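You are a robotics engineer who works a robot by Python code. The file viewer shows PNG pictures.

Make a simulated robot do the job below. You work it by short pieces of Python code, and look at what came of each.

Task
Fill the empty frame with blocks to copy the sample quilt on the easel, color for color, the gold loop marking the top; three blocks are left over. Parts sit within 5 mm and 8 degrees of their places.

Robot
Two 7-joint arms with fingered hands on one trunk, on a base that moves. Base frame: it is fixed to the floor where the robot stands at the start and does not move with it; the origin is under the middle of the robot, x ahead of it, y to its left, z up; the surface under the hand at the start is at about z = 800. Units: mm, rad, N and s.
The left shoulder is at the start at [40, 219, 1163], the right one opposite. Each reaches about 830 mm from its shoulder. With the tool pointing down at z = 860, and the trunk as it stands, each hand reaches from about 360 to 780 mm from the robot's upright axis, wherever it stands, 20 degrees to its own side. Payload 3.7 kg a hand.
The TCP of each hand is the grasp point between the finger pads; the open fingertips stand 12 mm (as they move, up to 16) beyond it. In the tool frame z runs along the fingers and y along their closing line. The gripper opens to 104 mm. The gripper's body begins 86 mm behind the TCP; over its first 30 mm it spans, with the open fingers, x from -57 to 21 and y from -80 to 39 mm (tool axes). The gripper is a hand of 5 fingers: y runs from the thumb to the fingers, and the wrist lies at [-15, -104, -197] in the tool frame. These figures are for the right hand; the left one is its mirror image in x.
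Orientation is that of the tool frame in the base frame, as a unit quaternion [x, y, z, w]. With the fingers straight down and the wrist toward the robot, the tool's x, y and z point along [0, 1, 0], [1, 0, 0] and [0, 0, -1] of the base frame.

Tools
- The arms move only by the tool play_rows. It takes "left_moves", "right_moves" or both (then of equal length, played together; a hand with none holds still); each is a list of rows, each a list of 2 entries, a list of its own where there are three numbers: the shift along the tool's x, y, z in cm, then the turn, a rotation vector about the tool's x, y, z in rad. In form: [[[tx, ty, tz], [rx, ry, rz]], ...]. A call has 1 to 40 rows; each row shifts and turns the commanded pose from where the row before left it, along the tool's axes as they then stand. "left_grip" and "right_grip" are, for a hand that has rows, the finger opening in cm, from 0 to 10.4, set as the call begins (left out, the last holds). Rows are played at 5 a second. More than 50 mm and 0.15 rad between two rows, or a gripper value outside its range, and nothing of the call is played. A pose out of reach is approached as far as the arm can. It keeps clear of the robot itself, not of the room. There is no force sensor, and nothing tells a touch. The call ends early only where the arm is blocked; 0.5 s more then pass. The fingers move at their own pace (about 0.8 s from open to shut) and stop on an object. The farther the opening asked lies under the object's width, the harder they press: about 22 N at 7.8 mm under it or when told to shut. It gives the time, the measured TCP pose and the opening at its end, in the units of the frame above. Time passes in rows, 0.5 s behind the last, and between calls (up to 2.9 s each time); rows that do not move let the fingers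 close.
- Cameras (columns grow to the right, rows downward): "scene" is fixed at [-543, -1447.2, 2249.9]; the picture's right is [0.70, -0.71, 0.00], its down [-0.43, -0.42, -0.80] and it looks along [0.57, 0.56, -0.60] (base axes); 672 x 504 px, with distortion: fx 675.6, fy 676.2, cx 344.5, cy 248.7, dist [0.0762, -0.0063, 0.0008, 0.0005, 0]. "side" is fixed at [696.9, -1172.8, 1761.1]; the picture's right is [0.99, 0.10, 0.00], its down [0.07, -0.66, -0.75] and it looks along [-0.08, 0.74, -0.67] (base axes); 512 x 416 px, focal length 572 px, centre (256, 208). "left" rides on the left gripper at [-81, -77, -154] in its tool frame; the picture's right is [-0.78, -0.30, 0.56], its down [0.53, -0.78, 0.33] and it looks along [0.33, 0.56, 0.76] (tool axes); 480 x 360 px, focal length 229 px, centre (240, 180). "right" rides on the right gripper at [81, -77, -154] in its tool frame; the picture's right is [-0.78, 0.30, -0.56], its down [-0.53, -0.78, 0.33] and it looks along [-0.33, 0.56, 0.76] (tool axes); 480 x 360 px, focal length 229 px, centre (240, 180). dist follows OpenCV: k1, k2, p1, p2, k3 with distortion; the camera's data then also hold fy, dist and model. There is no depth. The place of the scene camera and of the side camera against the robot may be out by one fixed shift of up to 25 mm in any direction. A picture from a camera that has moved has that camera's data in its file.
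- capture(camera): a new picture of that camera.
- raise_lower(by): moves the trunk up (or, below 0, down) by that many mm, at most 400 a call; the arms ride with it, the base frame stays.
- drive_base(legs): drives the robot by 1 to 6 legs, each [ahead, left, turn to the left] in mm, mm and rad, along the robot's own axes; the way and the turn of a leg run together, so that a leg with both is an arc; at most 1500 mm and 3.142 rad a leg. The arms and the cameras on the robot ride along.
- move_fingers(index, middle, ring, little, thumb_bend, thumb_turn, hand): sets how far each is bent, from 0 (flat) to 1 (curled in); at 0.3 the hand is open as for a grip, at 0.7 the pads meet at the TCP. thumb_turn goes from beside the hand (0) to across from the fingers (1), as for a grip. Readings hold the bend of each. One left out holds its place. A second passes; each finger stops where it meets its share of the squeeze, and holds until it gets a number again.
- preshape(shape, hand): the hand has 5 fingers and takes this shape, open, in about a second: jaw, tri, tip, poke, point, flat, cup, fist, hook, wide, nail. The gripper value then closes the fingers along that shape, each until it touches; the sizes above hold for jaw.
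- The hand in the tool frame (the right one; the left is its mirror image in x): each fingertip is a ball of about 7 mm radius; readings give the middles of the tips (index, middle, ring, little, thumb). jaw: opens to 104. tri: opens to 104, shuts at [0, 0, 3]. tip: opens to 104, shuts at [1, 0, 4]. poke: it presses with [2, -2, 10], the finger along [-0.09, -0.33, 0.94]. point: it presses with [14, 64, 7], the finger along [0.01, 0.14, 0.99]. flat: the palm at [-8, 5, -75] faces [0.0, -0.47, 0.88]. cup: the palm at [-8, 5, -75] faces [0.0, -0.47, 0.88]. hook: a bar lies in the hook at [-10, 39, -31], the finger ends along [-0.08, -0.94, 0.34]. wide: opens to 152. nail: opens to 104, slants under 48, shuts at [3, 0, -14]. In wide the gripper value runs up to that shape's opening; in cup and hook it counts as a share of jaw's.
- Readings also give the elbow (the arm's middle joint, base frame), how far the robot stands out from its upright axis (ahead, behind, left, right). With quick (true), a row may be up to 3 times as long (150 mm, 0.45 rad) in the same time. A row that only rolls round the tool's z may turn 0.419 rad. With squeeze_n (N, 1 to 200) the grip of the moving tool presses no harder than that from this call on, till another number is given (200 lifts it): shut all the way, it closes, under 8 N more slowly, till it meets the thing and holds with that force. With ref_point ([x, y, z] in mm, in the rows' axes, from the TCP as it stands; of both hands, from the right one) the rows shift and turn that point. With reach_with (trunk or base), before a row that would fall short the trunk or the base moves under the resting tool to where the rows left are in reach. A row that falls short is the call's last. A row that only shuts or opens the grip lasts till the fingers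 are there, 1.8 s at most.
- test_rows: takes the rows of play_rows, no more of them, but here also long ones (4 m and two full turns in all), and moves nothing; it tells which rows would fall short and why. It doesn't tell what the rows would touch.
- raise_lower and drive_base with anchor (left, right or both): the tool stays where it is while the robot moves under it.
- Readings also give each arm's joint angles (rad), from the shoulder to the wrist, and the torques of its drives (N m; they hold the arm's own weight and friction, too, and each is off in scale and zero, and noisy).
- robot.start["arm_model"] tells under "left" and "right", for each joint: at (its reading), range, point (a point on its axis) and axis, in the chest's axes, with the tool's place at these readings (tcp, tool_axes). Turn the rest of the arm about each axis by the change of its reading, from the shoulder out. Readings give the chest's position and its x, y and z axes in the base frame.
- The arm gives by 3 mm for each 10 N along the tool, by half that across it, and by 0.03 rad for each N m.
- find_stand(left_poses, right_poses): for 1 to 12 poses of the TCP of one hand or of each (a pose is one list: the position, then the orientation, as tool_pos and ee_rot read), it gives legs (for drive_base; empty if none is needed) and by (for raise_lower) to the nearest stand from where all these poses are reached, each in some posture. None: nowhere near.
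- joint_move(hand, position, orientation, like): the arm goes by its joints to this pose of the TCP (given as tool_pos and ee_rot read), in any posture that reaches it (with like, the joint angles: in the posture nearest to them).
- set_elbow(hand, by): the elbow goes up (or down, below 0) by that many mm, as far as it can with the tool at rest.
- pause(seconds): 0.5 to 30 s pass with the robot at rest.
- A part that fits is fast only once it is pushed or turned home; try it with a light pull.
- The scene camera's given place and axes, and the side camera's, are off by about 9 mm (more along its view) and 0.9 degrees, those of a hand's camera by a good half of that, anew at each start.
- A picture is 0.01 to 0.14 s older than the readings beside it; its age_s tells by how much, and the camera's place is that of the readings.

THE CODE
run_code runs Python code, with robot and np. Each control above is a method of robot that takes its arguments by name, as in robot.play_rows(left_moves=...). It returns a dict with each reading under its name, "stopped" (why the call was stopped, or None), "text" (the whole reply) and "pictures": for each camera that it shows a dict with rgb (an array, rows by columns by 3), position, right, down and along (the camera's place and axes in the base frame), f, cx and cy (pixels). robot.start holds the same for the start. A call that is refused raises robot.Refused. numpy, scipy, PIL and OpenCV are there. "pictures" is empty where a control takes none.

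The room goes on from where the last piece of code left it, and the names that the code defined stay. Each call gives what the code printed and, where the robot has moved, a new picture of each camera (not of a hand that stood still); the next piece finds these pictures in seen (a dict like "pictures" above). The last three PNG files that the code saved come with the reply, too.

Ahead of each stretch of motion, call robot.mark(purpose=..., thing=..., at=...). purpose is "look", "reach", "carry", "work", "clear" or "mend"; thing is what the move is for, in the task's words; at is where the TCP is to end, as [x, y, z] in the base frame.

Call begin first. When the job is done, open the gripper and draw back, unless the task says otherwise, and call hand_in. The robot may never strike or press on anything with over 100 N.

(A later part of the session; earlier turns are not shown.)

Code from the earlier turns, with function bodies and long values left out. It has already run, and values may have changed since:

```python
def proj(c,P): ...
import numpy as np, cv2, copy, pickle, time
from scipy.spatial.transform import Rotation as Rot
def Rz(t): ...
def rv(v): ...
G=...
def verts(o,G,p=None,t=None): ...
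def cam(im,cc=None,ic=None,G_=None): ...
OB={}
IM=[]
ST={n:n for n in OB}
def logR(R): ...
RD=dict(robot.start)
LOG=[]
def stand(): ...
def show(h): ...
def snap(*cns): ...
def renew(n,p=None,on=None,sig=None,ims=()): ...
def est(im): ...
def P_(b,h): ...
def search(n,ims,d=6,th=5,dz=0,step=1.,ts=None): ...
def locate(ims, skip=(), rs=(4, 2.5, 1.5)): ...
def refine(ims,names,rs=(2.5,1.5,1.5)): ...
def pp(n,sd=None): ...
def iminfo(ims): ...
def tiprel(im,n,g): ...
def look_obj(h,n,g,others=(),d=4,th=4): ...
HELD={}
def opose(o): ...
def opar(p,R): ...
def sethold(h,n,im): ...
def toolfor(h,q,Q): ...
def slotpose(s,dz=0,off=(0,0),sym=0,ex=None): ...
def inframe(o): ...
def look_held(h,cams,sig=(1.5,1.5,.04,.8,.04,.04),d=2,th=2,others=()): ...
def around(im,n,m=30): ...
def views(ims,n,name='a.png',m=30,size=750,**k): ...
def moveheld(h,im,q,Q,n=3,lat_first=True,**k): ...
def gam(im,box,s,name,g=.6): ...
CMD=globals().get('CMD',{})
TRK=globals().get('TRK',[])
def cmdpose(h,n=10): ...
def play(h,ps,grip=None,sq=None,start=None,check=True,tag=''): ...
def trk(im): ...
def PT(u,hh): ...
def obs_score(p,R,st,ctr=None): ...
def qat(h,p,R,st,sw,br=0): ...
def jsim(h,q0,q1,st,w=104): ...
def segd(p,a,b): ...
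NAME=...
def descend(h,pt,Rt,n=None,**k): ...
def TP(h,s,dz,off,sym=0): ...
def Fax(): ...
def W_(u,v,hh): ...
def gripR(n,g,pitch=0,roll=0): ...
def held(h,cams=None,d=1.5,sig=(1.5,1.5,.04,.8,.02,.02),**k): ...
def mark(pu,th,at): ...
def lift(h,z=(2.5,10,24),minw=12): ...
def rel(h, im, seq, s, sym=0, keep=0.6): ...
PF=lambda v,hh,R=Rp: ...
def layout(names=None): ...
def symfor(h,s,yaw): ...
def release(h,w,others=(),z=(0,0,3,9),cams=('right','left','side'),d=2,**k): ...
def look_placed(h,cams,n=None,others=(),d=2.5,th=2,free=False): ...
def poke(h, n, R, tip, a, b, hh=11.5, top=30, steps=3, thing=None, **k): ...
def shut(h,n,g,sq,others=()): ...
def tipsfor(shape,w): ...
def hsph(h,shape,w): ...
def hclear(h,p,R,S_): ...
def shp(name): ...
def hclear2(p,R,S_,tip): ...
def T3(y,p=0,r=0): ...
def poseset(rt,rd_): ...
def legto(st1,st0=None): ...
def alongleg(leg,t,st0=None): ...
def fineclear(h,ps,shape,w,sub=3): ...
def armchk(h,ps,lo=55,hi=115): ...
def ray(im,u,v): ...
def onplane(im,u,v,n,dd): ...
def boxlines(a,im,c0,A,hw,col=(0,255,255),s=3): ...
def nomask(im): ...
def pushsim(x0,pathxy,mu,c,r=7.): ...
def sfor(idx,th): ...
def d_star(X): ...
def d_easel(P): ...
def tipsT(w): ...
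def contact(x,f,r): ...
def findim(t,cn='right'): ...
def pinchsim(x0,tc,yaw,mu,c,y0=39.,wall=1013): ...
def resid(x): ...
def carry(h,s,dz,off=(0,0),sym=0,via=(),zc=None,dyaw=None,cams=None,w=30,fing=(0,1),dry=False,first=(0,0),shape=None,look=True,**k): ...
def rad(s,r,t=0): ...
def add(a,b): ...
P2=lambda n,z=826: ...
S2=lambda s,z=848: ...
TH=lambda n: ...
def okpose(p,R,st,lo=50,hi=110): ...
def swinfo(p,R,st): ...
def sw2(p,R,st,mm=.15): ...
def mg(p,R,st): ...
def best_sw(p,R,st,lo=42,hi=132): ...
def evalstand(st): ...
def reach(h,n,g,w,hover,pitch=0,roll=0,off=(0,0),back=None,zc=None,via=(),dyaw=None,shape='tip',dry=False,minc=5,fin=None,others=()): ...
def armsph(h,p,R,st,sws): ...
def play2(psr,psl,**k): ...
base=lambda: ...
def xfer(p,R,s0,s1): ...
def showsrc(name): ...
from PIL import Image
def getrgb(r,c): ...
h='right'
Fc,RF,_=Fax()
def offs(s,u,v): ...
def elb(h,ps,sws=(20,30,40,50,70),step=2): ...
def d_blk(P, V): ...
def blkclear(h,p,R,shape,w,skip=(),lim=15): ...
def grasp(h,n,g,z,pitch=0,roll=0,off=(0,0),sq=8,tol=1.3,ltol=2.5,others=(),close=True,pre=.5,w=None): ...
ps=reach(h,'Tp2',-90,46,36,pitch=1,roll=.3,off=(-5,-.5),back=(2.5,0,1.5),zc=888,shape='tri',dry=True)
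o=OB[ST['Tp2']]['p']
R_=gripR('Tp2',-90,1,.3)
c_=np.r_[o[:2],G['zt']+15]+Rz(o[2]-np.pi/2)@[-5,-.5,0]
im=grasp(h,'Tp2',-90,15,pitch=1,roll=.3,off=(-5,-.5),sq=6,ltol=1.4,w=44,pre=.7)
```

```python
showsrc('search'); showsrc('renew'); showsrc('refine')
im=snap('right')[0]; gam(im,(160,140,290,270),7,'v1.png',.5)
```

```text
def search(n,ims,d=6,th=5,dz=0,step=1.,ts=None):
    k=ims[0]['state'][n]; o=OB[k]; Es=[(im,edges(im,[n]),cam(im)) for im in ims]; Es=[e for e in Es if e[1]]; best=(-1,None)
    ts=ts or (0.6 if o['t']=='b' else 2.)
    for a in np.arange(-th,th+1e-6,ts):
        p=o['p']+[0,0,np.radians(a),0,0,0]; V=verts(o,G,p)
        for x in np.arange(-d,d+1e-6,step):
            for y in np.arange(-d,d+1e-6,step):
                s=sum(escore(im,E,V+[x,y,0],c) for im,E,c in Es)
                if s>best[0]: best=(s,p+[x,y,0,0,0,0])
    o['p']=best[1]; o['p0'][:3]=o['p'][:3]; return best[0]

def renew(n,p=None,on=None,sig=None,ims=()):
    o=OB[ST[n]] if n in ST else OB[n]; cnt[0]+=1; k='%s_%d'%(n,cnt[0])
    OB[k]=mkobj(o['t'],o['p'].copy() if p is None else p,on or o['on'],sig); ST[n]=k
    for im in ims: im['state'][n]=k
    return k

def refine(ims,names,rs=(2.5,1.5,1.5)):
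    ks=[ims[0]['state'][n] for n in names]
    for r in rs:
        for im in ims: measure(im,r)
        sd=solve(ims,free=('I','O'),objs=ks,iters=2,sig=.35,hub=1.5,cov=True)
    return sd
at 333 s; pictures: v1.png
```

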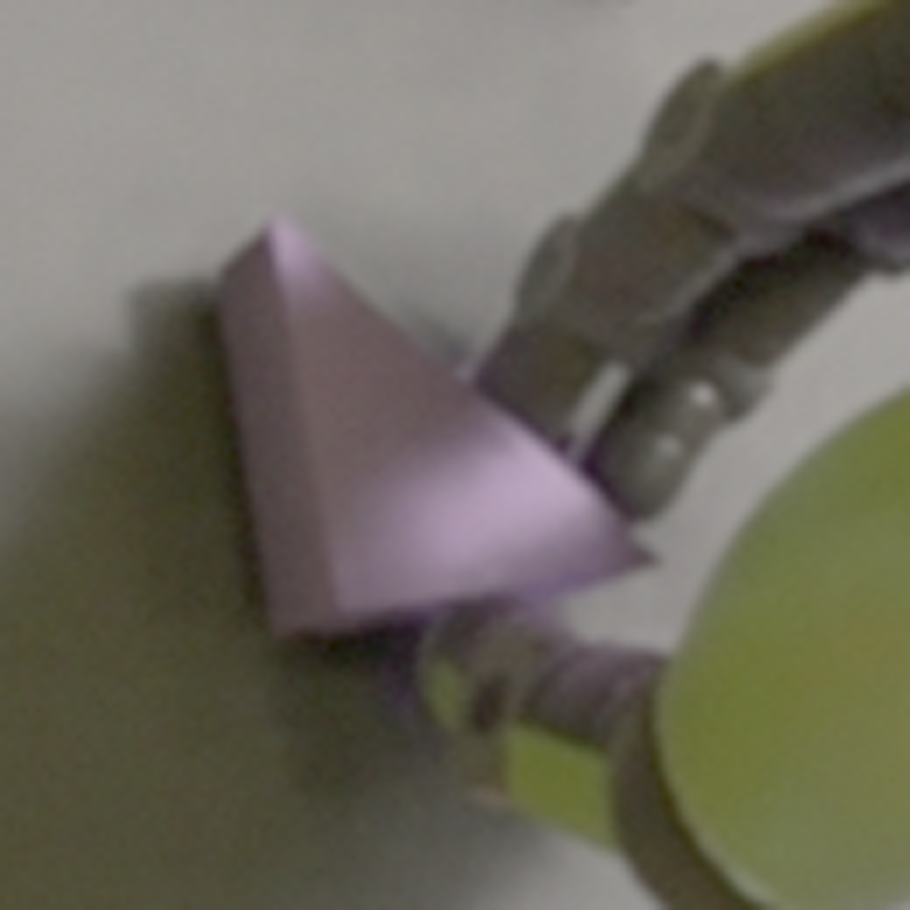

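```python
from scipy.optimize import least_squares
def pnp(im,n,idx,uv,free=True):
    o=OB[ST[n]]; c=cam(im); p0=o['p'].copy(); m=6 if free else 3
    def f(x):
        p=p0.copy(); p[:m]=x
        if not free: p[3:]=0
        V=verts(o,G,p); r=(proj(c,V[idx])-uv).ravel()
        return np.r_[r,[(V[len(V)//2:,2].min()-G['zt'])*1.]] if free and o['on']=='mat' else r
    s=least_squares(f,p0[:m]); p=p0.copy(); p[:m]=s.x
    if not free: p[3:]=0
    print(p*[1,1,57.3,1,57.3,57.3],s.fun.round(2)); return p
uv=(np.array([(277,210),(337,610),(657,558),(217,275),(275,640)])+.5)/7-.5+[160,140]
pf=pnp(im,'Tp2',[0,1,2,3,4],uv); pl=pnp(im,'Tp2',[0,1,2,3,4],uv,False)
print(verts(OB[ST['Tp2']],G,pf).round(1))
p1,R1=est(im); print((p1+np.array(RD['right_fingertips'])@R1.T).round(1))
```

```text
[ 739.94 -206.04  -17.68   -1.8     1.42   -0.45] [-0.84  0.19  0.84  0.49  1.64  1.32 -0.63 -1.78  0.07  0.31 -2.07]
[ 740.67 -205.63  -17.46    0.      0.      0.  ] [-1.06 -0.39  0.43  0.9   2.26  1.19 -0.67 -2.56 -0.13  0.3 ]
[[ 767.1 -226.3  823. ]
 [ 746.3 -186.1  823.8]
 [ 706.1 -206.9  823. ]
 [ 767.2 -225.9  807.3]
 [ 746.4 -185.7  808.1]
 [ 706.2 -206.5  807.3]]
[[ 730.5 -221.   820.6]
 [ 714.4 -218.8  821.5]
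 [ 702.1 -193.6  884.2]
 [ 691.2 -191.9  890.8]
 [ 726.6 -189.3  822.9]]
at 333 s; pictures: none, as the robot has not moved
```

```python
print(type(IM),len(IM))
out=[]
for i,m in enumerate(IM):
    if m['cam']!='right': continue
    try: p1,R1=est(m)
    except Exception: continue
    for n in ('Tw1','Tw2','Tp1','Tp2'):
        if n not in m['state']: continue
        ob=OB[m['state'][n]]; 
        if ob['on']=='mat' and np.linalg.norm(ob['p'][:2]-p1[:2])<18 and p1[2]<832:
            V=verts(ob,G); Vt=(V-p1)@R1
            print(i,n,m['rd']['clock'],'w',m['rd']['right_width'],'z',p1[2].round(1),'top verts in tool',Vt[:3].round(1).tolist(),'tips',np.array(m['rd']['right_fingertips'])[[0,1,4]].tolist())
            out.append(i)
```

```text
<class 'list'> 253
105 Tw1 119.6 w 43.8 z 823.7 top verts in tool [[32.5, 14.6, -1.2], [0.7, -17.5, -1.7], [-31.4, 14.3, -1.2]] tips [[9.4, 29.3, 3.7], [-9.4, 29.0, 3.6], [0.6, -28.9, 2.7]]
106 Tw1 121.1 w 28.8 z 823.8 top verts in tool [[32.9, 14.3, -1.1], [1.6, -18.4, -1.6], [-31.1, 12.8, -1.1]] tips [[8.6, 20.1, 3.9], [-9.1, 19.6, 4.3], [-0.1, -22.7, 1.6]]
120 Tw2 136.4 w 44.4 z 824.5 top verts in tool [[-31.4, -10.7, -0.5], [0.4, 21.5, -0.6], [32.5, -10.4, -0.6]] tips [[9.9, 29.4, 4.5], [-9.3, 28.4, 4.3], [-0.6, -30.2, 3.0]]
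121 Tw2 138.1 w 21.7 z 824.6 top verts in tool [[-31.3, -12.2, -0.3], [1.2, 19.3, -0.5], [32.7, -13.2, -0.5]] tips [[8.6, 17.4, 3.4], [-7.3, 16.3, 3.8], [0.8, -20.1, 2.7]]
136 Tp1 172.4 w 42.3 z 824.5 top verts in tool [[-33.5, -10.7, 5.9], [-2.1, 21.3, -0.2], [29.3, -10.7, -6.1]] tips [[8.1, 27.8, 4.2], [-7.7, 28.9, 4.4], [0.7, -29.1, 3.2]]
137 Tp1 173.7 w 22.9 z 824.4 top verts in tool [[-33.9, -14.1, 5.9], [-2.5, 17.9, -0.3], [28.9, -14.1, -6.2]] tips [[9.1, 15.8, 3.4], [-7.6, 18.0, 4.5], [-1.5, -19.7, 2.6]]
250 Tp2 331.8 w 44.3 z 824.2 top verts in tool [[33.4, 15.8, -0.8], [1.5, -16.3, -1.1], [-30.6, 15.6, -0.3]] tips [[8.9, 29.0, 3.2], [-9.0, 28.4, 4.8], [0.7, -30.4, 3.6]]
251 Tp2 333.3 w 20.6 z 824.5 top verts in tool [[36.6, 17.3, -0.6], [10.3, -19.6, -1.0], [-26.5, 6.7, -0.3]] tips [[7.6, 15.4, 3.8], [-8.7, 15.3, 3.0], [-0.4, -15.5, 1.1]]
252 Tp2 333.3 w 20.6 z 824.2 top verts in tool [[36.6, 17.7, -0.9], [10.3, -19.1, -1.3], [-26.5, 7.2, -0.6]] tips [[7.6, 15.4, 3.8], [-8.7, 15.3, 3.0], [-0.4, -15.5, 1.1]]
at 333 s; pictures: none, as the robot has not moved
```

```python
HELD.pop(h,None); k=renew('Tp2',pl,'mat',ims=[im]); search('Tp2',[im],2,3); sd=refine([im],['Tp2']); pp('Tp2',sd); views([im],'Tp2','v1.png',m=40,size=800)
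o=OB[ST['Tp2']]['p']
def hclear(p,R,shape,w):
    S_=hsph(h,shape,w); W=p+S_[0]@R.T; return round(float((d_easel(W)-S_[1]).min()),1)
for g_,off_ in ((90,(0,0)),(-90,(-5,0))):
  for pit in (0,-10,-20,10):
    row=[]
    for rol in (-20,-11,0,11,20):
        R_=gripR('Tp2',g_,pit,rol); c_=np.r_[o[:2],G['zt']+15]+Rz(o[2]+np.radians(g_))@np.r_[off_,0]
        Rp=T3(-91.7 if g_==90 else 88.3,pit,rol); pp_=W_(0,68,23)
        row.append((rol,hclear(c_,R_,'tri',44),np.round(best_sw(c_,R_,stand()),2).tolist()[1:],np.round(best_sw(pp_,Rp,stand()),2).tolist()[1:]))
    print(g_,pit,row)
```

```text
Tp2 xy 740.75 -206.39 th -16.80 z -0.00 tilt -0.00 0.00  sd [0.94, 0.58, 0.78, 0.0, 0.0, 0.0]
90 0 [(-20, -55.6, [-1.0, 0.0, 0.0], [0.04, 0.0, 0.0]), (-11, -45.2, [-1.0, 0.0, 0.0], [-0.05, 0.0, 0.0]), (0, -17.2, [-1.0, 0.0, 0.0], [0.13, 0.0, 0.0]), (11, 5.9, [0.64, 42.0, 120.0], [0.28, 114.0, 132.0]), (20, 20.7, [0.66, 42.0, 120.0], [0.21, 126.0, 132.0])]
90 -10 [(-20, -47.4, [-1.0, 0.0, 0.0], [0.08, 0.0, 0.0]), (-11, -54.7, [-1.0, 0.0, 0.0], [0.0, 0.0, 0.0]), (0, -32.1, [-1.0, 0.0, 0.0], [0.12, 0.0, 0.0]), (11, 7.0, [-1.0, 0.0, 0.0], [0.33, 96.0, 126.0]), (20, 32.4, [0.7, 42.0, 132.0], [0.29, 108.0, 132.0])]
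90 -20 [(-20, -24.9, [-1.0, 0.0, 0.0], [0.09, 0.0, 0.0]), (-11, -33.6, [-1.0, 0.0, 0.0], [0.07, 0.0, 0.0]), (0, -24.7, [-1.0, 0.0, 0.0], [0.14, 78.0, 78.0]), (11, 8.6, [-1.0, 0.0, 0.0], [0.32, 84.0, 126.0]), (20, 41.1, [0.74, 42.0, 132.0], [0.38, 90.0, 126.0])]
90 10 [(-20, -58.6, [-1.0, 0.0, 0.0], [-0.0, 0.0, 0.0]), (-11, -37.6, [-1.0, 0.0, 0.0], [-0.06, 0.0, 0.0]), (0, -18.8, [-1.0, 0.0, 0.0], [0.16, 120.0, 132.0]), (11, -0.4, [0.64, 42.0, 114.0], [0.17, 132.0, 132.0]), (20, 11.7, [0.66, 42.0, 108.0], [0.07, 0.0, 0.0])]
-90 0 [(-20, 49.5, [0.2, 84.0, 96.0], [0.8, 42.0, 120.0]), (-11, 47.5, [0.27, 90.0, 126.0], [0.93, 42.0, 120.0]), (0, 45.0, [0.36, 96.0, 132.0], [1.08, 42.0, 114.0]), (11, 42.7, [0.31, 102.0, 120.0], [1.26, 42.0, 132.0]), (20, 40.9, [0.27, 108.0, 126.0], [1.28, 42.0, 132.0])]
-90 -10 [(-20, 41.7, [0.32, 66.0, 102.0], [0.74, 42.0, 126.0]), (-11, 40.0, [0.36, 72.0, 132.0], [0.89, 42.0, 120.0]), (0, 38.0, [0.46, 78.0, 132.0], [1.0, 42.0, 120.0]), (11, 36.1, [0.4, 90.0, 114.0], [1.09, 42.0, 114.0]), (20, 34.6, [0.36, 96.0, 126.0], [1.12, 42.0, 132.0])]
-90 -20 [(-20, 35.2, [0.43, 42.0, 114.0], [0.71, 42.0, 126.0]), (-11, 34.0, [0.43, 54.0, 132.0], [0.79, 42.0, 126.0]), (0, 32.4, [0.59, 66.0, 132.0], [0.92, 42.0, 120.0]), (11, 28.9, [0.47, 78.0, 132.0], [0.91, 42.0, 120.0]), (20, 23.8, [0.39, 90.0, 120.0], [0.92, 42.0, 114.0])]
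-90 10 [(-20, 54.7, [0.1, 0.0, 0.0], [0.79, 42.0, 108.0]), (-11, 53.6, [0.2, 102.0, 120.0], [0.91, 42.0, 114.0]), (0, 52.3, [0.3, 108.0, 120.0], [1.06, 42.0, 114.0]), (11, 50.6, [0.25, 114.0, 126.0], [1.24, 42.0, 114.0]), (20, 45.8, [0.23, 120.0, 132.0], [1.33, 42.0, 114.0])]
at 333 s; pictures: v1.png
```

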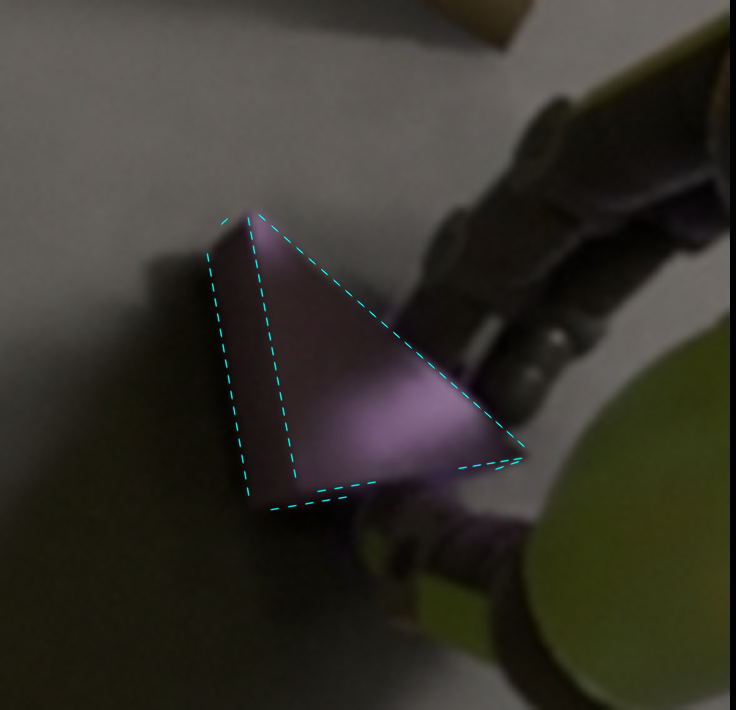

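```python
tiles=[]
for i,n in ((105,'Tw1'),(106,'Tw1'),(250,'Tp2')):
    m=IM[i]; x0,y0,x1,y1=190,160,290,275; a=m['c']['rgb'][y0:y1,x0:x1].astype(float); a=(255*(a/a.max())**.55).astype(np.uint8); a=cv2.resize(a,None,fx=6,fy=6,interpolation=cv2.INTER_CUBIC)
    uv=proj(cam(m),verts(OB[m['state'][n]],G)); print(i,uv.round(1).tolist())
    for q in uv: cv2.circle(a,tuple(int(v) for v in ((q-[x0,y0]+.5)*6-.5)),3,(255,0,0),-1)
    p1,R1=est(m); T=proj(cam(m),p1+np.array(m['rd']['right_fingertips'])[[0,1,4]]@R1.T)
    for q in T: cv2.circle(a,tuple(int(v) for v in ((q-[x0,y0]+.5)*6-.5)),3,(0,255,255),-1)
    tiles.append(a)
Image.fromarray(np.hstack(tiles)).save('v1.png')
```

```text
105 [[211.5, 179.8], [230.7, 235.0], [270.6, 218.6], [202.8, 186.2], [220.4, 238.1], [259.5, 222.2]]
106 [[211.0, 180.0], [229.5, 235.5], [269.9, 219.8], [202.3, 186.3], [219.2, 238.5], [258.8, 223.3]]
250 [[211.2, 176.7], [230.4, 231.7], [269.9, 215.7], [202.4, 183.2], [220.0, 234.9], [258.8, 219.4]]
at 333 s; pictures: v1.png
```

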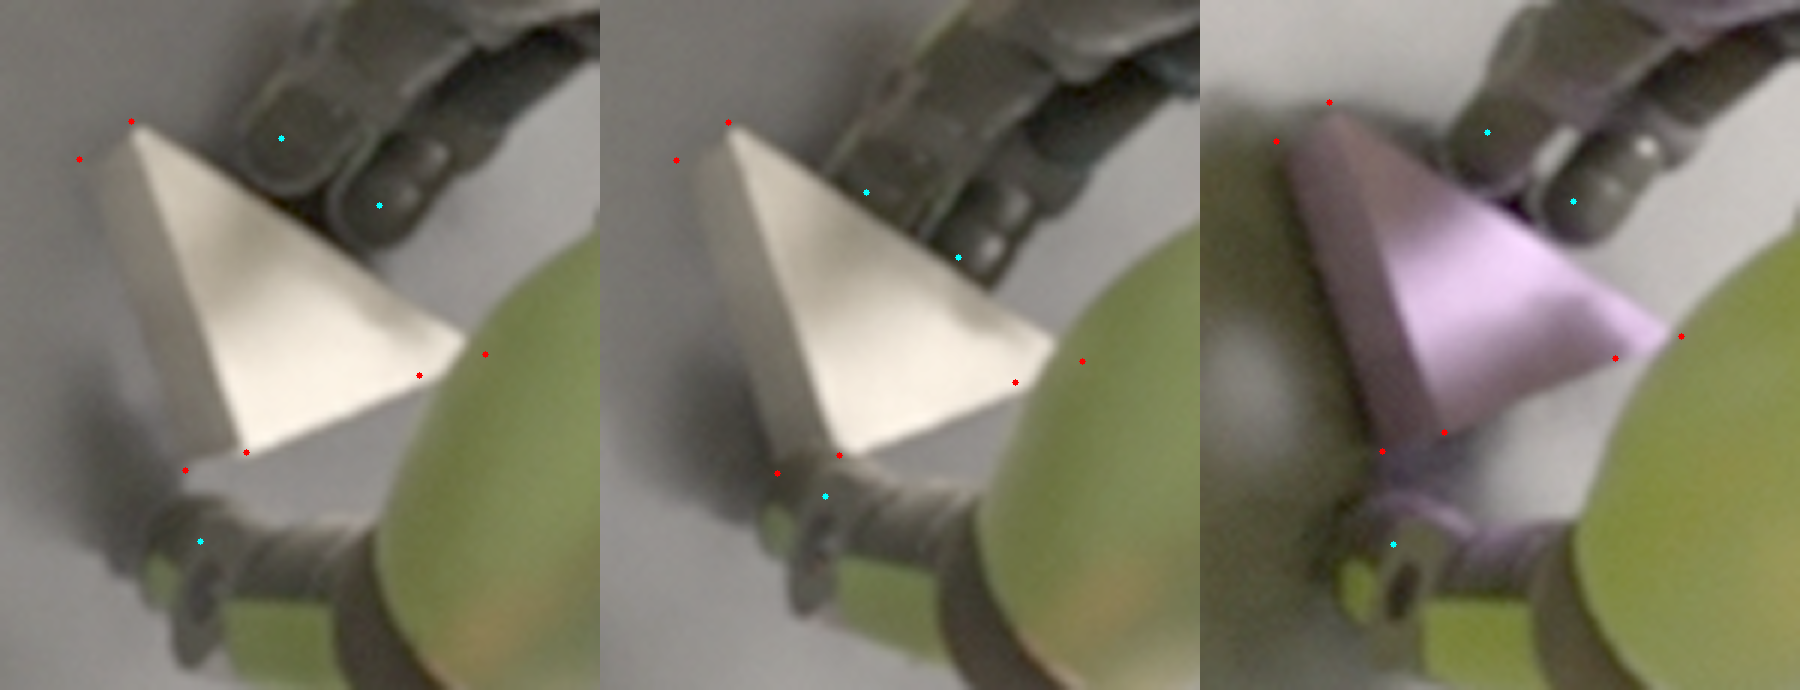

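```python
o=OB[ST['Tp2']]['p']; R_=gripR('Tp2',-90,1,.3); c_=np.r_[o[:2],G['zt']+14.7]+Rz(o[2]-np.pi/2)@[-4.2,.3,0]
p0,R0=CMD[h]; e_=TRK[-1][3]; tg=c_-e_*[.3,.5,.8]
ps=[(p0,R0)]+[(p0+(tg-p0)*t+[0,0,1.5*np.sin(np.pi*t)],rv(logR(R_@R0.T)*min(1,t*1.15))@R0) for t in (.15,.55,.9,1)]
print(fineclear(h,ps,'tri',46)); mark('mend',NAME['Tp'],c_); play(h,ps,grip=46); show(h)
im=look_obj(h,'Tp2',-90,d=2,th=3); trk(im); p1,R1=est(im); print(((verts(OB[ST['Tp2']],G)-p1)@R1)[:3].round(1).tolist(),RD['right_fingertips'])
def tile(m,n,box=(190,160,290,275),s=6):
    x0,y0,x1,y1=box; a=m['c']['rgb'][y0:y1,x0:x1].astype(float); a=(255*(a/a.max())**.55).astype(np.uint8); a=cv2.resize(a,None,fx=s,fy=s,interpolation=cv2.INTER_CUBIC)
    for q in proj(cam(m),verts(OB[m['state'][n]],G)): cv2.circle(a,tuple(int(v) for v in ((q-[x0,y0]+.5)*s-.5)),3,(255,0,0),-1)
    p1,R1=est(m)
    for q in proj(cam(m),p1+np.array(m['rd']['right_fingertips'])[[0,1,4]]@R1.T): cv2.circle(a,tuple(int(v) for v in ((q-[x0,y0]+.5)*s-.5)),3,(0,255,255),-1)
    return a
Image.fromarray(np.hstack([tile(IM[105],'Tw1'),tile(im,'Tp2'),tile(IM[250],'Tp2')])).save('v1.png')
```

```text
(array([ 41.5, 127.5]), array([0.  , 4.67]))
right t 335.6 tcp [ 742.2 -202.4  823.2] yaw -106.8 z-axis [-0.016, -0.012, -1.0] w 46.2 q [ 0.41  1.38 -0.64  1.4   1.03 -1.85  2.47] elbow [515.9, -242.0, 1099.6] sw 94 chest [124.8, 118.0, 1157.3]
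[('right', [0.33, 160.0], [-1.8, -0.8, -0.1, 0.3, -0.4, 0.3])]
Tp2 xy 740.38 -207.18 th -17.03 z -0.00 tilt -0.00 0.00  sd [0.49, 0.36, 0.73, 0.0, 0.0, 0.0]
est [ 740.41 -203.23  823.07] [-106.61    0.82    0.69] tips (along pinch, left, up) [[26.2, 8.1, 10.0], [26.6, -9.7, 10.6], [-35.2, -1.8, 11.0]]
  est [ 740.41 -203.23  823.07] [-106.61    0.82    0.69] track err [-1.56 -0.78 -1.87] [0.29 0.32 0.19]
[[33.0, 14.7, -2.2], [1.2, -17.5, -2.3], [-31.0, 14.2, -1.4]] [[9.0, 30.0, 4.0], [-8.8, 30.3, 3.6], [-24.5, -7.0, -55.4], [-36.0, -8.8, -61.6], [-0.4, -31.5, 2.3]]
at 336 s; pictures: scene, right, side, v1.png
```

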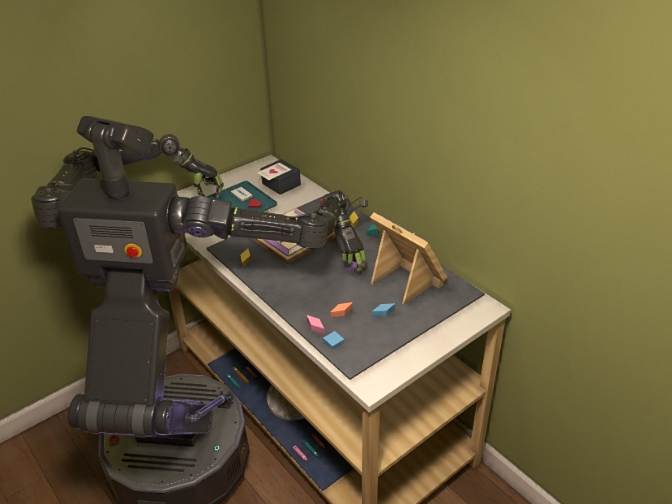

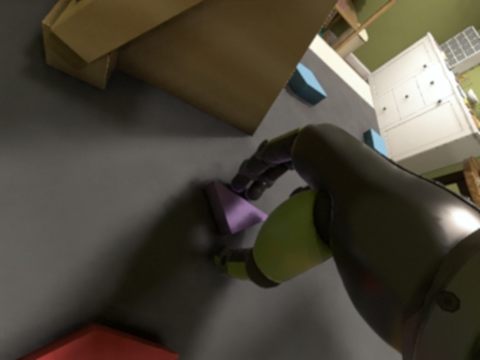

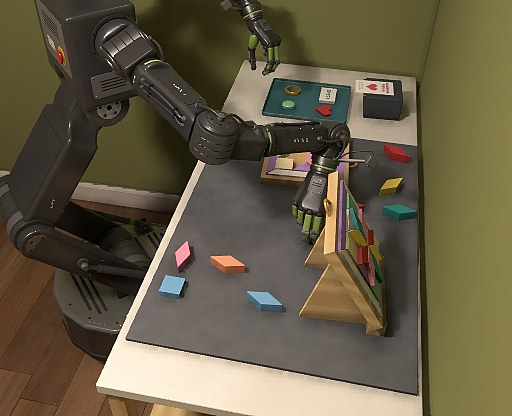

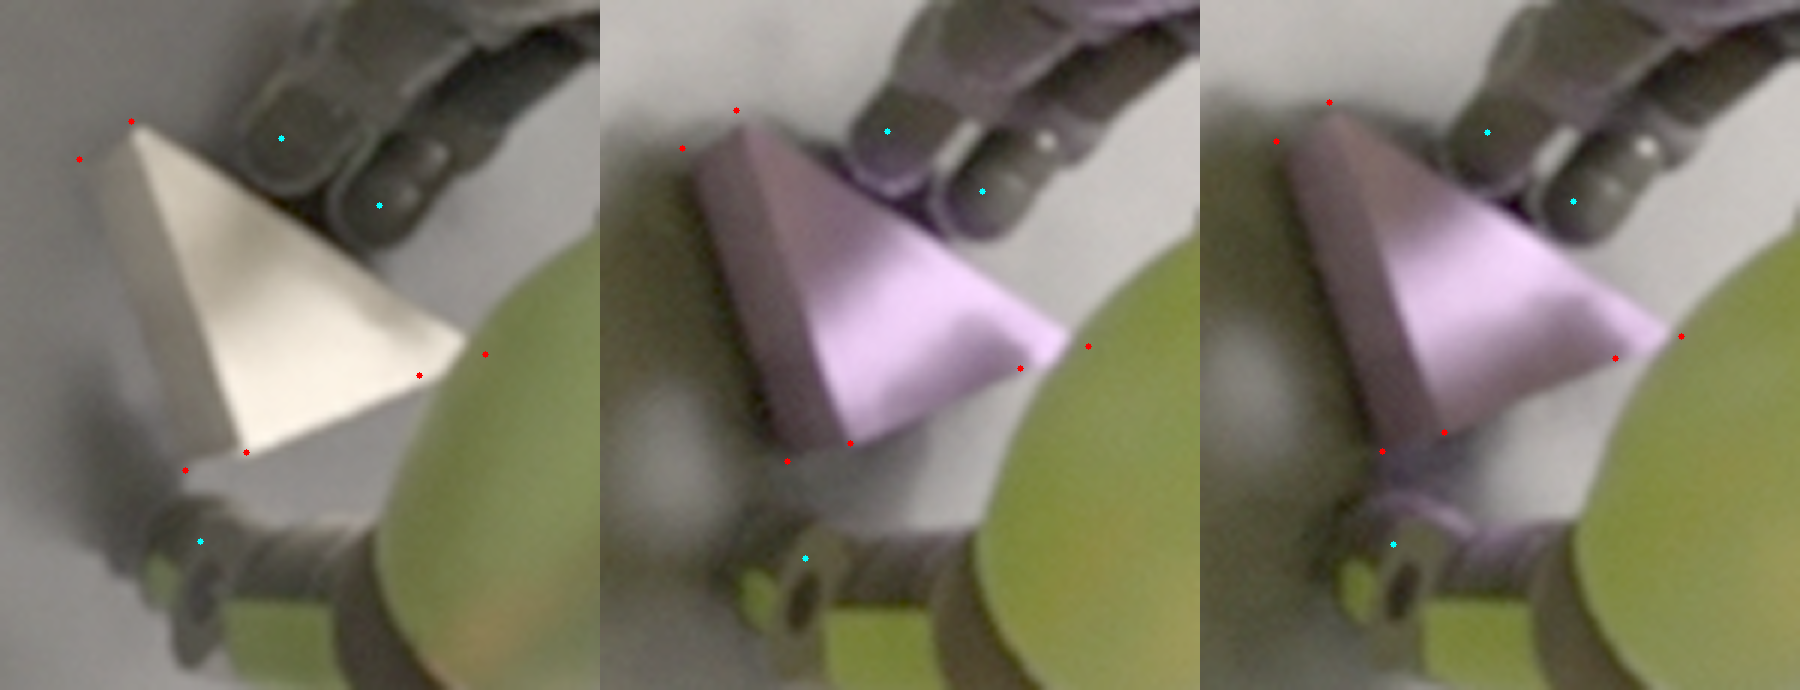

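```python
p0,R0=CMD[h]; q=p0+R0@[1.7,.3,-.6]; play(h,[(q,R0),(q,R0)])
im=look_obj(h,'Tp2',-90,d=1,th=1); trk(im); p1,R1=est(im); print(((verts(OB[ST['Tp2']],G)-p1)@R1)[:3].round(1).tolist(),RD['right_fingertips'])
Image.fromarray(np.hstack([tile(IM[105],'Tw1'),tile(im,'Tp2'),tile(IM[250],'Tp2')])).save('v1.png')
```

```text
[('right', [0.25, 147.0], [-0.8, -0.8, -0.2, 0.3, -0.3, -0.3])]
Tp2 xy 740.30 -207.24 th -17.07 z -0.00 tilt -0.00 0.00  sd [0.53, 0.4, 0.81, 0.0, 0.0, 0.0]
est [ 743.1  -204.37  824.03] [-106.66    0.83    0.81] tips (along pinch, left, up) [[26.4, 11.0, 11.0], [26.8, -6.8, 11.6], [-35.0, 1.2, 11.9]]
  est [ 743.1  -204.37  824.03] [-106.66    0.83    0.81] track err [-0.42 -1.14 -1.51] [0.31 0.44 0.14]
[[30.0, 14.5, -1.3], [-1.7, -17.8, -1.3], [-33.9, 14.0, -0.4]] [[9.0, 30.0, 4.0], [-8.8, 30.3, 3.6], [-24.5, -7.0, -55.4], [-36.0, -8.8, -61.6], [-0.4, -31.5, 2.3]]
at 336 s; pictures: scene, side, v1.png
```

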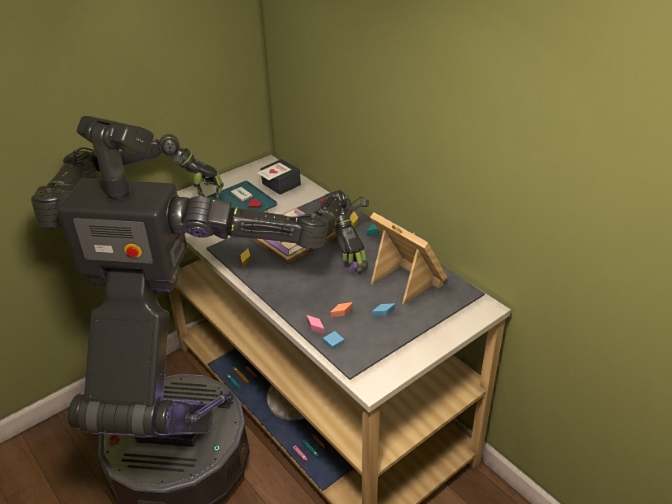

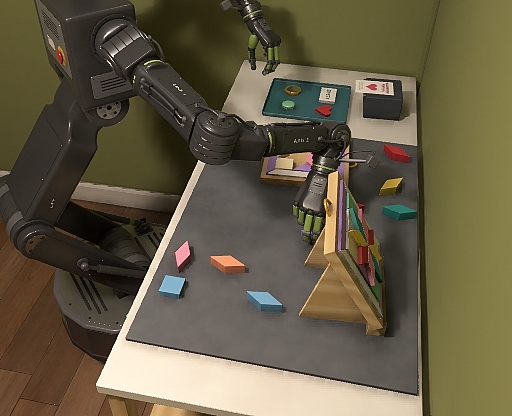

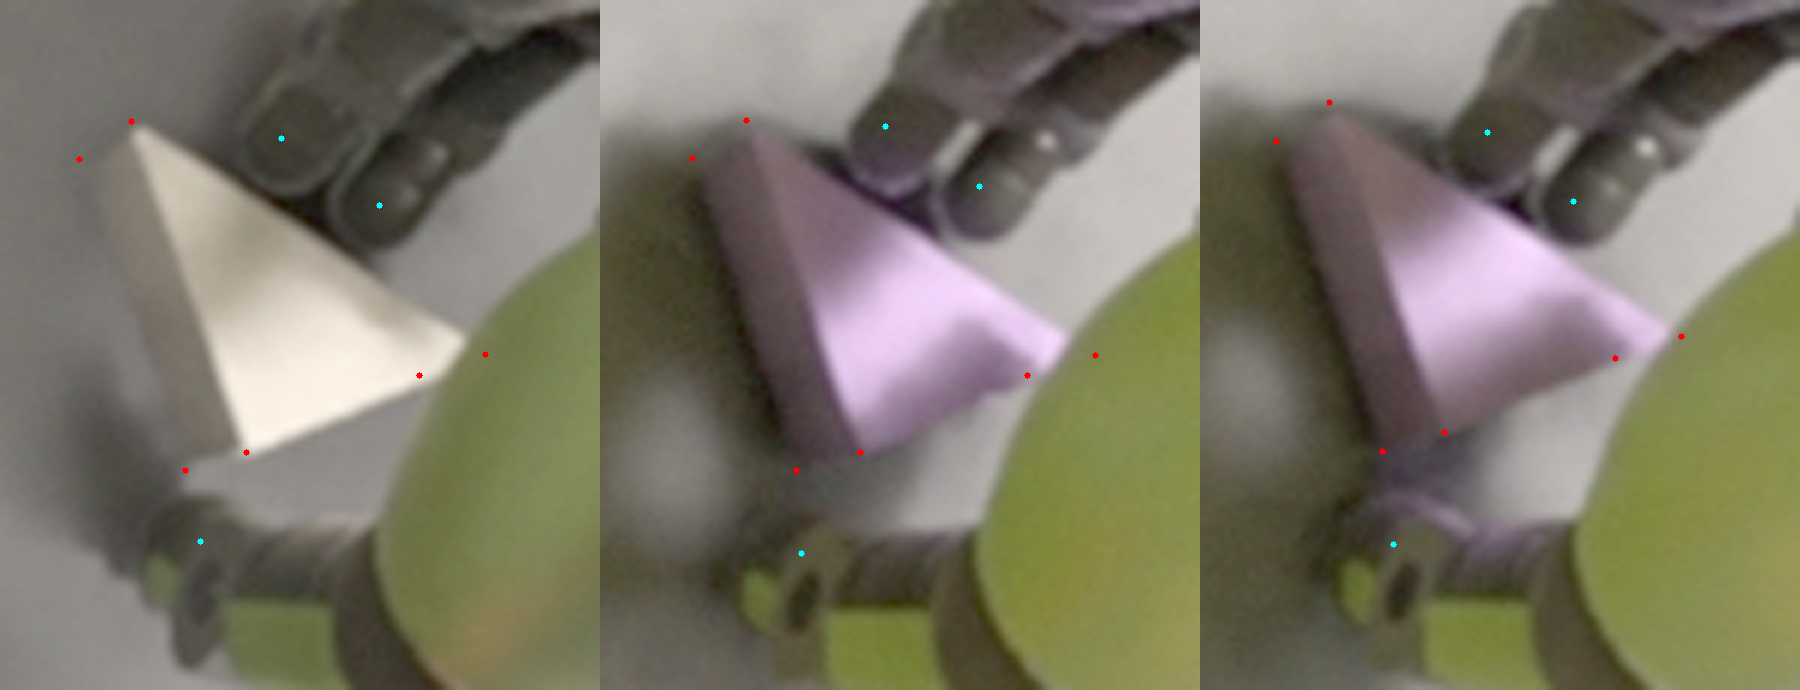

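```python
def camT(m):
    c=cam(m); return c['position'],np.c_[c['right'],c['down'],c['along']]
Ts=[];Rs=[]
for m in IM:
    if m['cam']=='right':
        try: p1,R1=est(m); cp,cR=camT(m); Ts.append((cp-p1)@R1); Rs.append(R1.T@cR)
        except Exception: pass
Ts=np.array(Ts); print(len(Ts),Ts.mean(0),Ts.std(0)); HEt=np.median(Ts,0); HER=Rot.from_matrix(np.array(Rs)).mean().as_matrix(); print(np.degrees(np.std([logR(R@HER.T) for R in Rs],0)))
def est2(m):
    cp,cR=camT(m); R=cR@HER.T; return cp-R@HEt,R
for i,n in ((105,'Tw1'),(106,'Tw1'),(120,'Tw2'),(121,'Tw2'),(136,'Tp1'),(137,'Tp1'),(250,'Tp2'),(len(IM)-2,'Tp2'),(len(IM)-1,'Tp2')):
    m=IM[i]; p1,R1=est2(m); print(i,n,((verts(OB[m['state'][n]],G)-p1)@R1)[:3].round(1).tolist(),p1.round(1))
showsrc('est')
```

```text
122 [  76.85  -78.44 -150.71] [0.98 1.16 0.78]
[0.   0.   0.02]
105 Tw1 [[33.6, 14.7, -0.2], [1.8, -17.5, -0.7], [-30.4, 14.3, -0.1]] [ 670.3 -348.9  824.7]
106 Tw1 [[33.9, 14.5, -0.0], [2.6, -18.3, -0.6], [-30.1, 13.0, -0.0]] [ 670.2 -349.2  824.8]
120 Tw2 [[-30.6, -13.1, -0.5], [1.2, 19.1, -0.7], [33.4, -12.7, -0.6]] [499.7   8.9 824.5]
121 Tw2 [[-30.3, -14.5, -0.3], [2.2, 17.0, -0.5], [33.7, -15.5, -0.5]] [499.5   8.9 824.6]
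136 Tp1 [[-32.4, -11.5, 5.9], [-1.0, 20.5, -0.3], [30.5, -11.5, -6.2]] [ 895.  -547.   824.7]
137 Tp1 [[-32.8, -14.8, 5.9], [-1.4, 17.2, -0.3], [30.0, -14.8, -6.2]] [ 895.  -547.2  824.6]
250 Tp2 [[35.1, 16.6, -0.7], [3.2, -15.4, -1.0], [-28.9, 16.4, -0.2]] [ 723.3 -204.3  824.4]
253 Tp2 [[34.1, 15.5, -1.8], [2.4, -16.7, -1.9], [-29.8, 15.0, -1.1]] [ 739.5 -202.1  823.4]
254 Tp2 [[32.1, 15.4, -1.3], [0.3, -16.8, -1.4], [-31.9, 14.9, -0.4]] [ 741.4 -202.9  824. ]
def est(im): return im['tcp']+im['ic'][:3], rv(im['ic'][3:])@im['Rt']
at 336 s; pictures: none, as the robot has not moved
```

```python
mark('mend',NAME['Tp'],CMD[h][0]); im=shut(h,'Tp2',-90,5); p1,R1=est2(im); print(((verts(OB[ST['Tp2']],G)-p1)@R1)[:3].round(1).tolist())
Image.fromarray(np.hstack([tile(IM[106],'Tw1'),tile(im,'Tp2')])).save('v1.png')
```

```text
right t 337.5 tcp [ 744.1 -203.6  824.6] yaw -106.5 z-axis [-0.016, -0.012, -1.0] w 28.2 q [ 0.41  1.38 -0.64  1.39  1.03 -1.85  2.46] elbow [516.7, -241.9, 1097.9] sw 94 chest [124.6, 117.9, 1157.3]
[[8.6, 20.0, 4.3], [-7.8, 20.0, 4.0], [-25.4, -7.0, -59.8], [-36.1, -8.5, -66.6], [-0.3, -22.8, 3.1]]
[('right', [0.36, 141.0], [-0.8, -0.7, -0.2, 0.2, -0.4, -0.3])]
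Tp2 xy 740.64 -206.00 th -14.26 z -0.00 tilt -0.00 0.00  sd [0.56, 0.4, 0.89, 0.0, 0.0, 0.0]
est [ 743.34 -204.34  824.35] [-106.59    0.83    0.78] tips (along pinch, left, up) [[18.1, 9.9, 10.9], [17.4, -6.5, 11.4], [-25.0, 2.8, 11.6]]
  in hand [-1.91  2.14 15.05]
[[32.4, 12.6, -1.1], [-0.9, -18.1, -1.1], [-31.6, 15.2, -0.2]]
at 338 s; pictures: scene, right, side, v1.png
```

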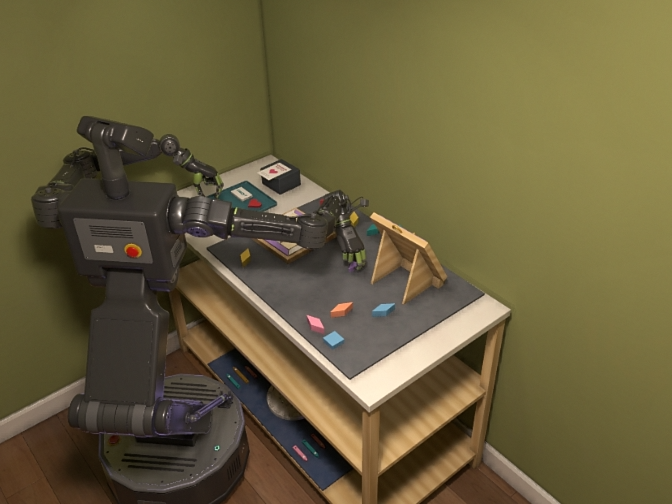

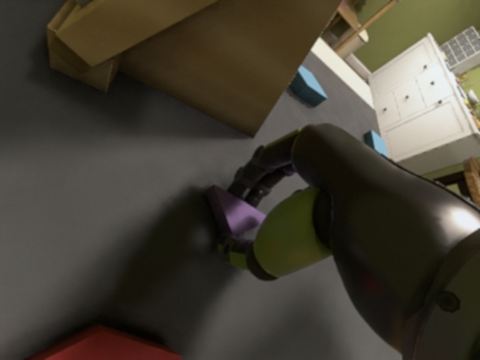

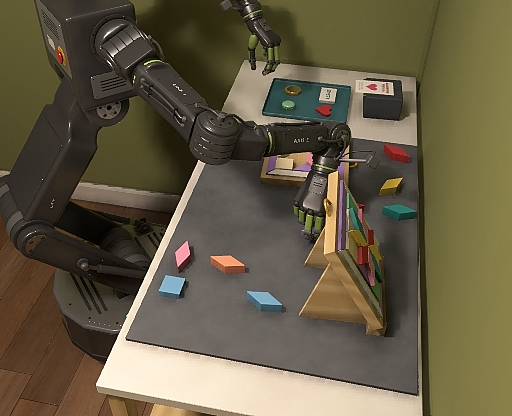

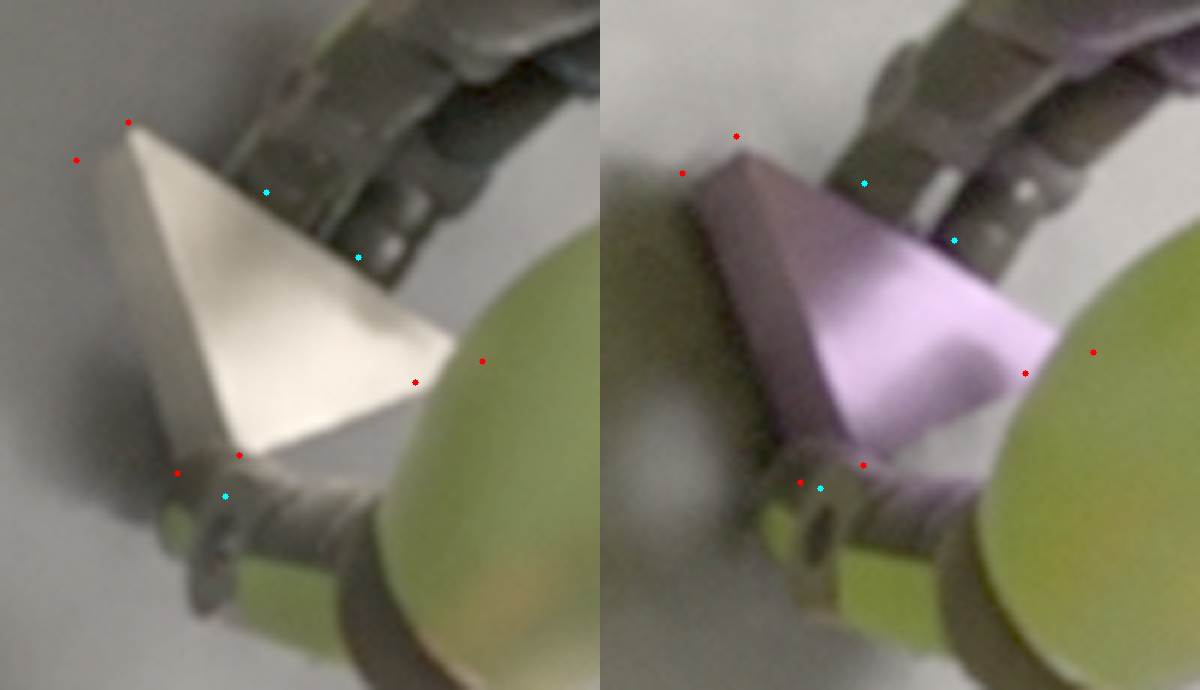

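```python
lift(h,minw=25)
im=snap('right')[0]
sy=symfor(h,'Tleft',88); print(sy,(slotpose('Tleft',dz=0,off=(0,0),sym=0)[0]-Fc)@RF)
ps=carry(h,'Tleft',23,off=(0,-3.5),sym=sy,zc=880,dyaw=np.radians(195),dry=True); elb(h,ps,sws=(30,50,70,100,130),step=3)
a=IM[-2]['c']['rgb'][160:275,190:290]; b=im['c']['rgb'][160:275,190:290]
Image.fromarray(cv2.resize((255*(np.hstack([a,b])/255.)**.55).astype(np.uint8),None,fx=6,fy=6,interpolation=cv2.INTER_CUBIC)).save('v1.png')
```

```text
width 25.5 [[8.7, 15.9, 2.4], [-9.4, 15.7, 2.6]] [0.7, -15.7, 1.0]
0 [-0.   68.54  0.  ]
rows 30 clear (array([ 44.1, 125.9]), array([1.67, 0.  ])) 76 to [709.95 145.31 862.48] [85.94  0.83  0.78]
[(489, 70), (484, 76), (470, 73), (453, 65), (437, 59), (422, 54), (408, 49), (394, 45), (382, 42), (372, 38), (362, 36), (354, 34), (348, 32), (343, 31), (340, 30), (339, 30), (340, 30), (342, 31), (346, 32), (352, 33), (359, 35), (368, 38), (378, 40), (389, 43), (400, 47), (413, 51), (426, 56), (437, 59), (442, 55), (442, 54)]
every row is in reach
right fingertips at the last pose, as now bent (base frame): [[703.0, 155.0, 858.0], [721.0, 152.0, 859.0], [734.0, 134.0, 918.0], [745.0, 132.0, 925.0], [710.0, 132.0, 859.0]]
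[ 741. -182.  880.] yaw -102 [ 50.  92. 114. 118. 136.] [ 499. -200.  990.] [-0.28 -0.27 -0.15  0.15  0.44]
[ 737. -133.  880.] yaw -79 [ 28.  76. 141. 154. 157.] [ 485. -199.  974.] [-0.2  -0.2  -0.08  0.23  0.51]
[733. -95. 880.] yaw -56 [ 13.  65. 135. 171. 157.] [ 470. -205.  963.] [-0.07 -0.06  0.05  0.35  0.55]
[730. -61. 880.] yaw -34 [  5.  59. 131. 172. 157.] [ 454. -213.  957.] [0.08 0.12 0.24 0.5  0.56]
[727. -29. 880.] yaw -11 [  1.  56. 129. 172. 158.] [ 441. -221.  954.] [0.24 0.33 0.47 0.76 0.57]
[724.   3. 880.] yaw 12 [  1.  56. 130. 172. 159.] [ 436. -225.  954.] [0.36 0.51 0.7  0.79 0.58]
[720.  36. 880.] yaw 34 [  6.  60. 132. 172. 159.] [ 445. -221.  958.] [0.42 0.63 0.86 0.81 0.58]
[717.  74. 880.] yaw 57 [ 16.  67. 136. 169. 158.] [ 469. -207.  965.] [0.42 0.66 0.93 0.73 0.57]
[712. 122. 880.] yaw 80 [ 30.  78. 142. 164. 151.] [ 505. -176.  976.] [0.37 0.62 0.89 0.77 0.28]
[710. 145. 862.] yaw 86 [ 29.  75. 136. 160. 147.] [ 513. -158.  973.] [0.39 0.63 0.9  0.84 0.16]
at 339 s; pictures: scene, right, side, v1.png
```

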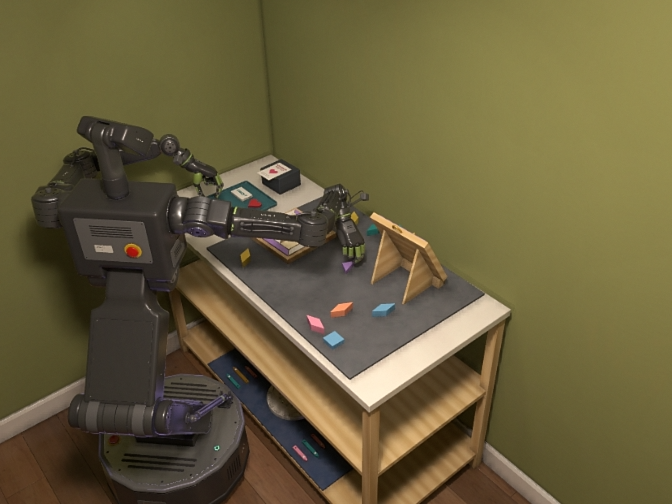

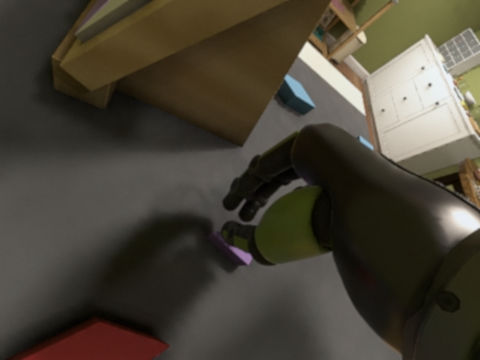

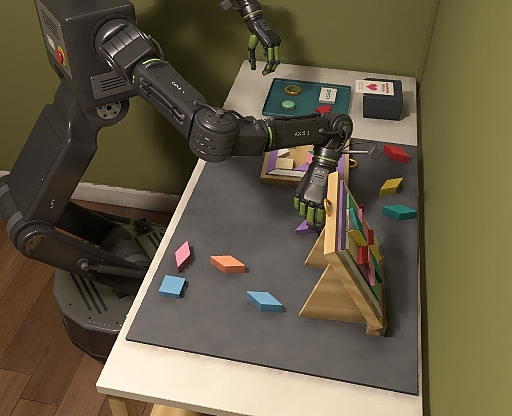

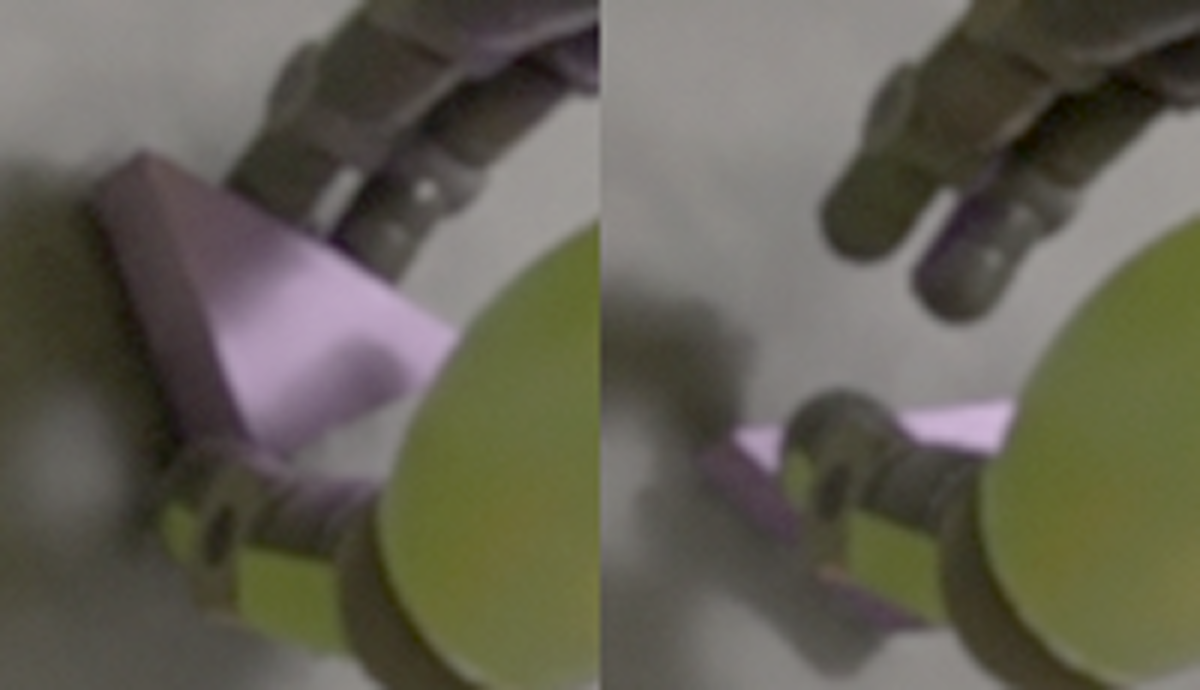

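```python
HELD.pop(h,None)
new=snap('right','side','scene','left'); print(new[0]['rd']['clock'],new[0]['rd']['right_width'],new[0]['rd']['right_fingertips'])
gam(new[0],(150,130,330,330),4,'a.png',.55); gam(new[1],(270,190,350,270),9,'b.png',.7); gam(new[2],(315,235,385,295),10,'c.png',.7)
```

```text
338.6 25.5 [[8.7, 15.9, 2.4], [-9.4, 15.7, 2.6], [-25.3, -6.1, -64.0], [-36.7, -5.7, -69.0], [0.7, -15.7, 1.0]]
at 339 s; pictures: a.png, b.png, c.png
```

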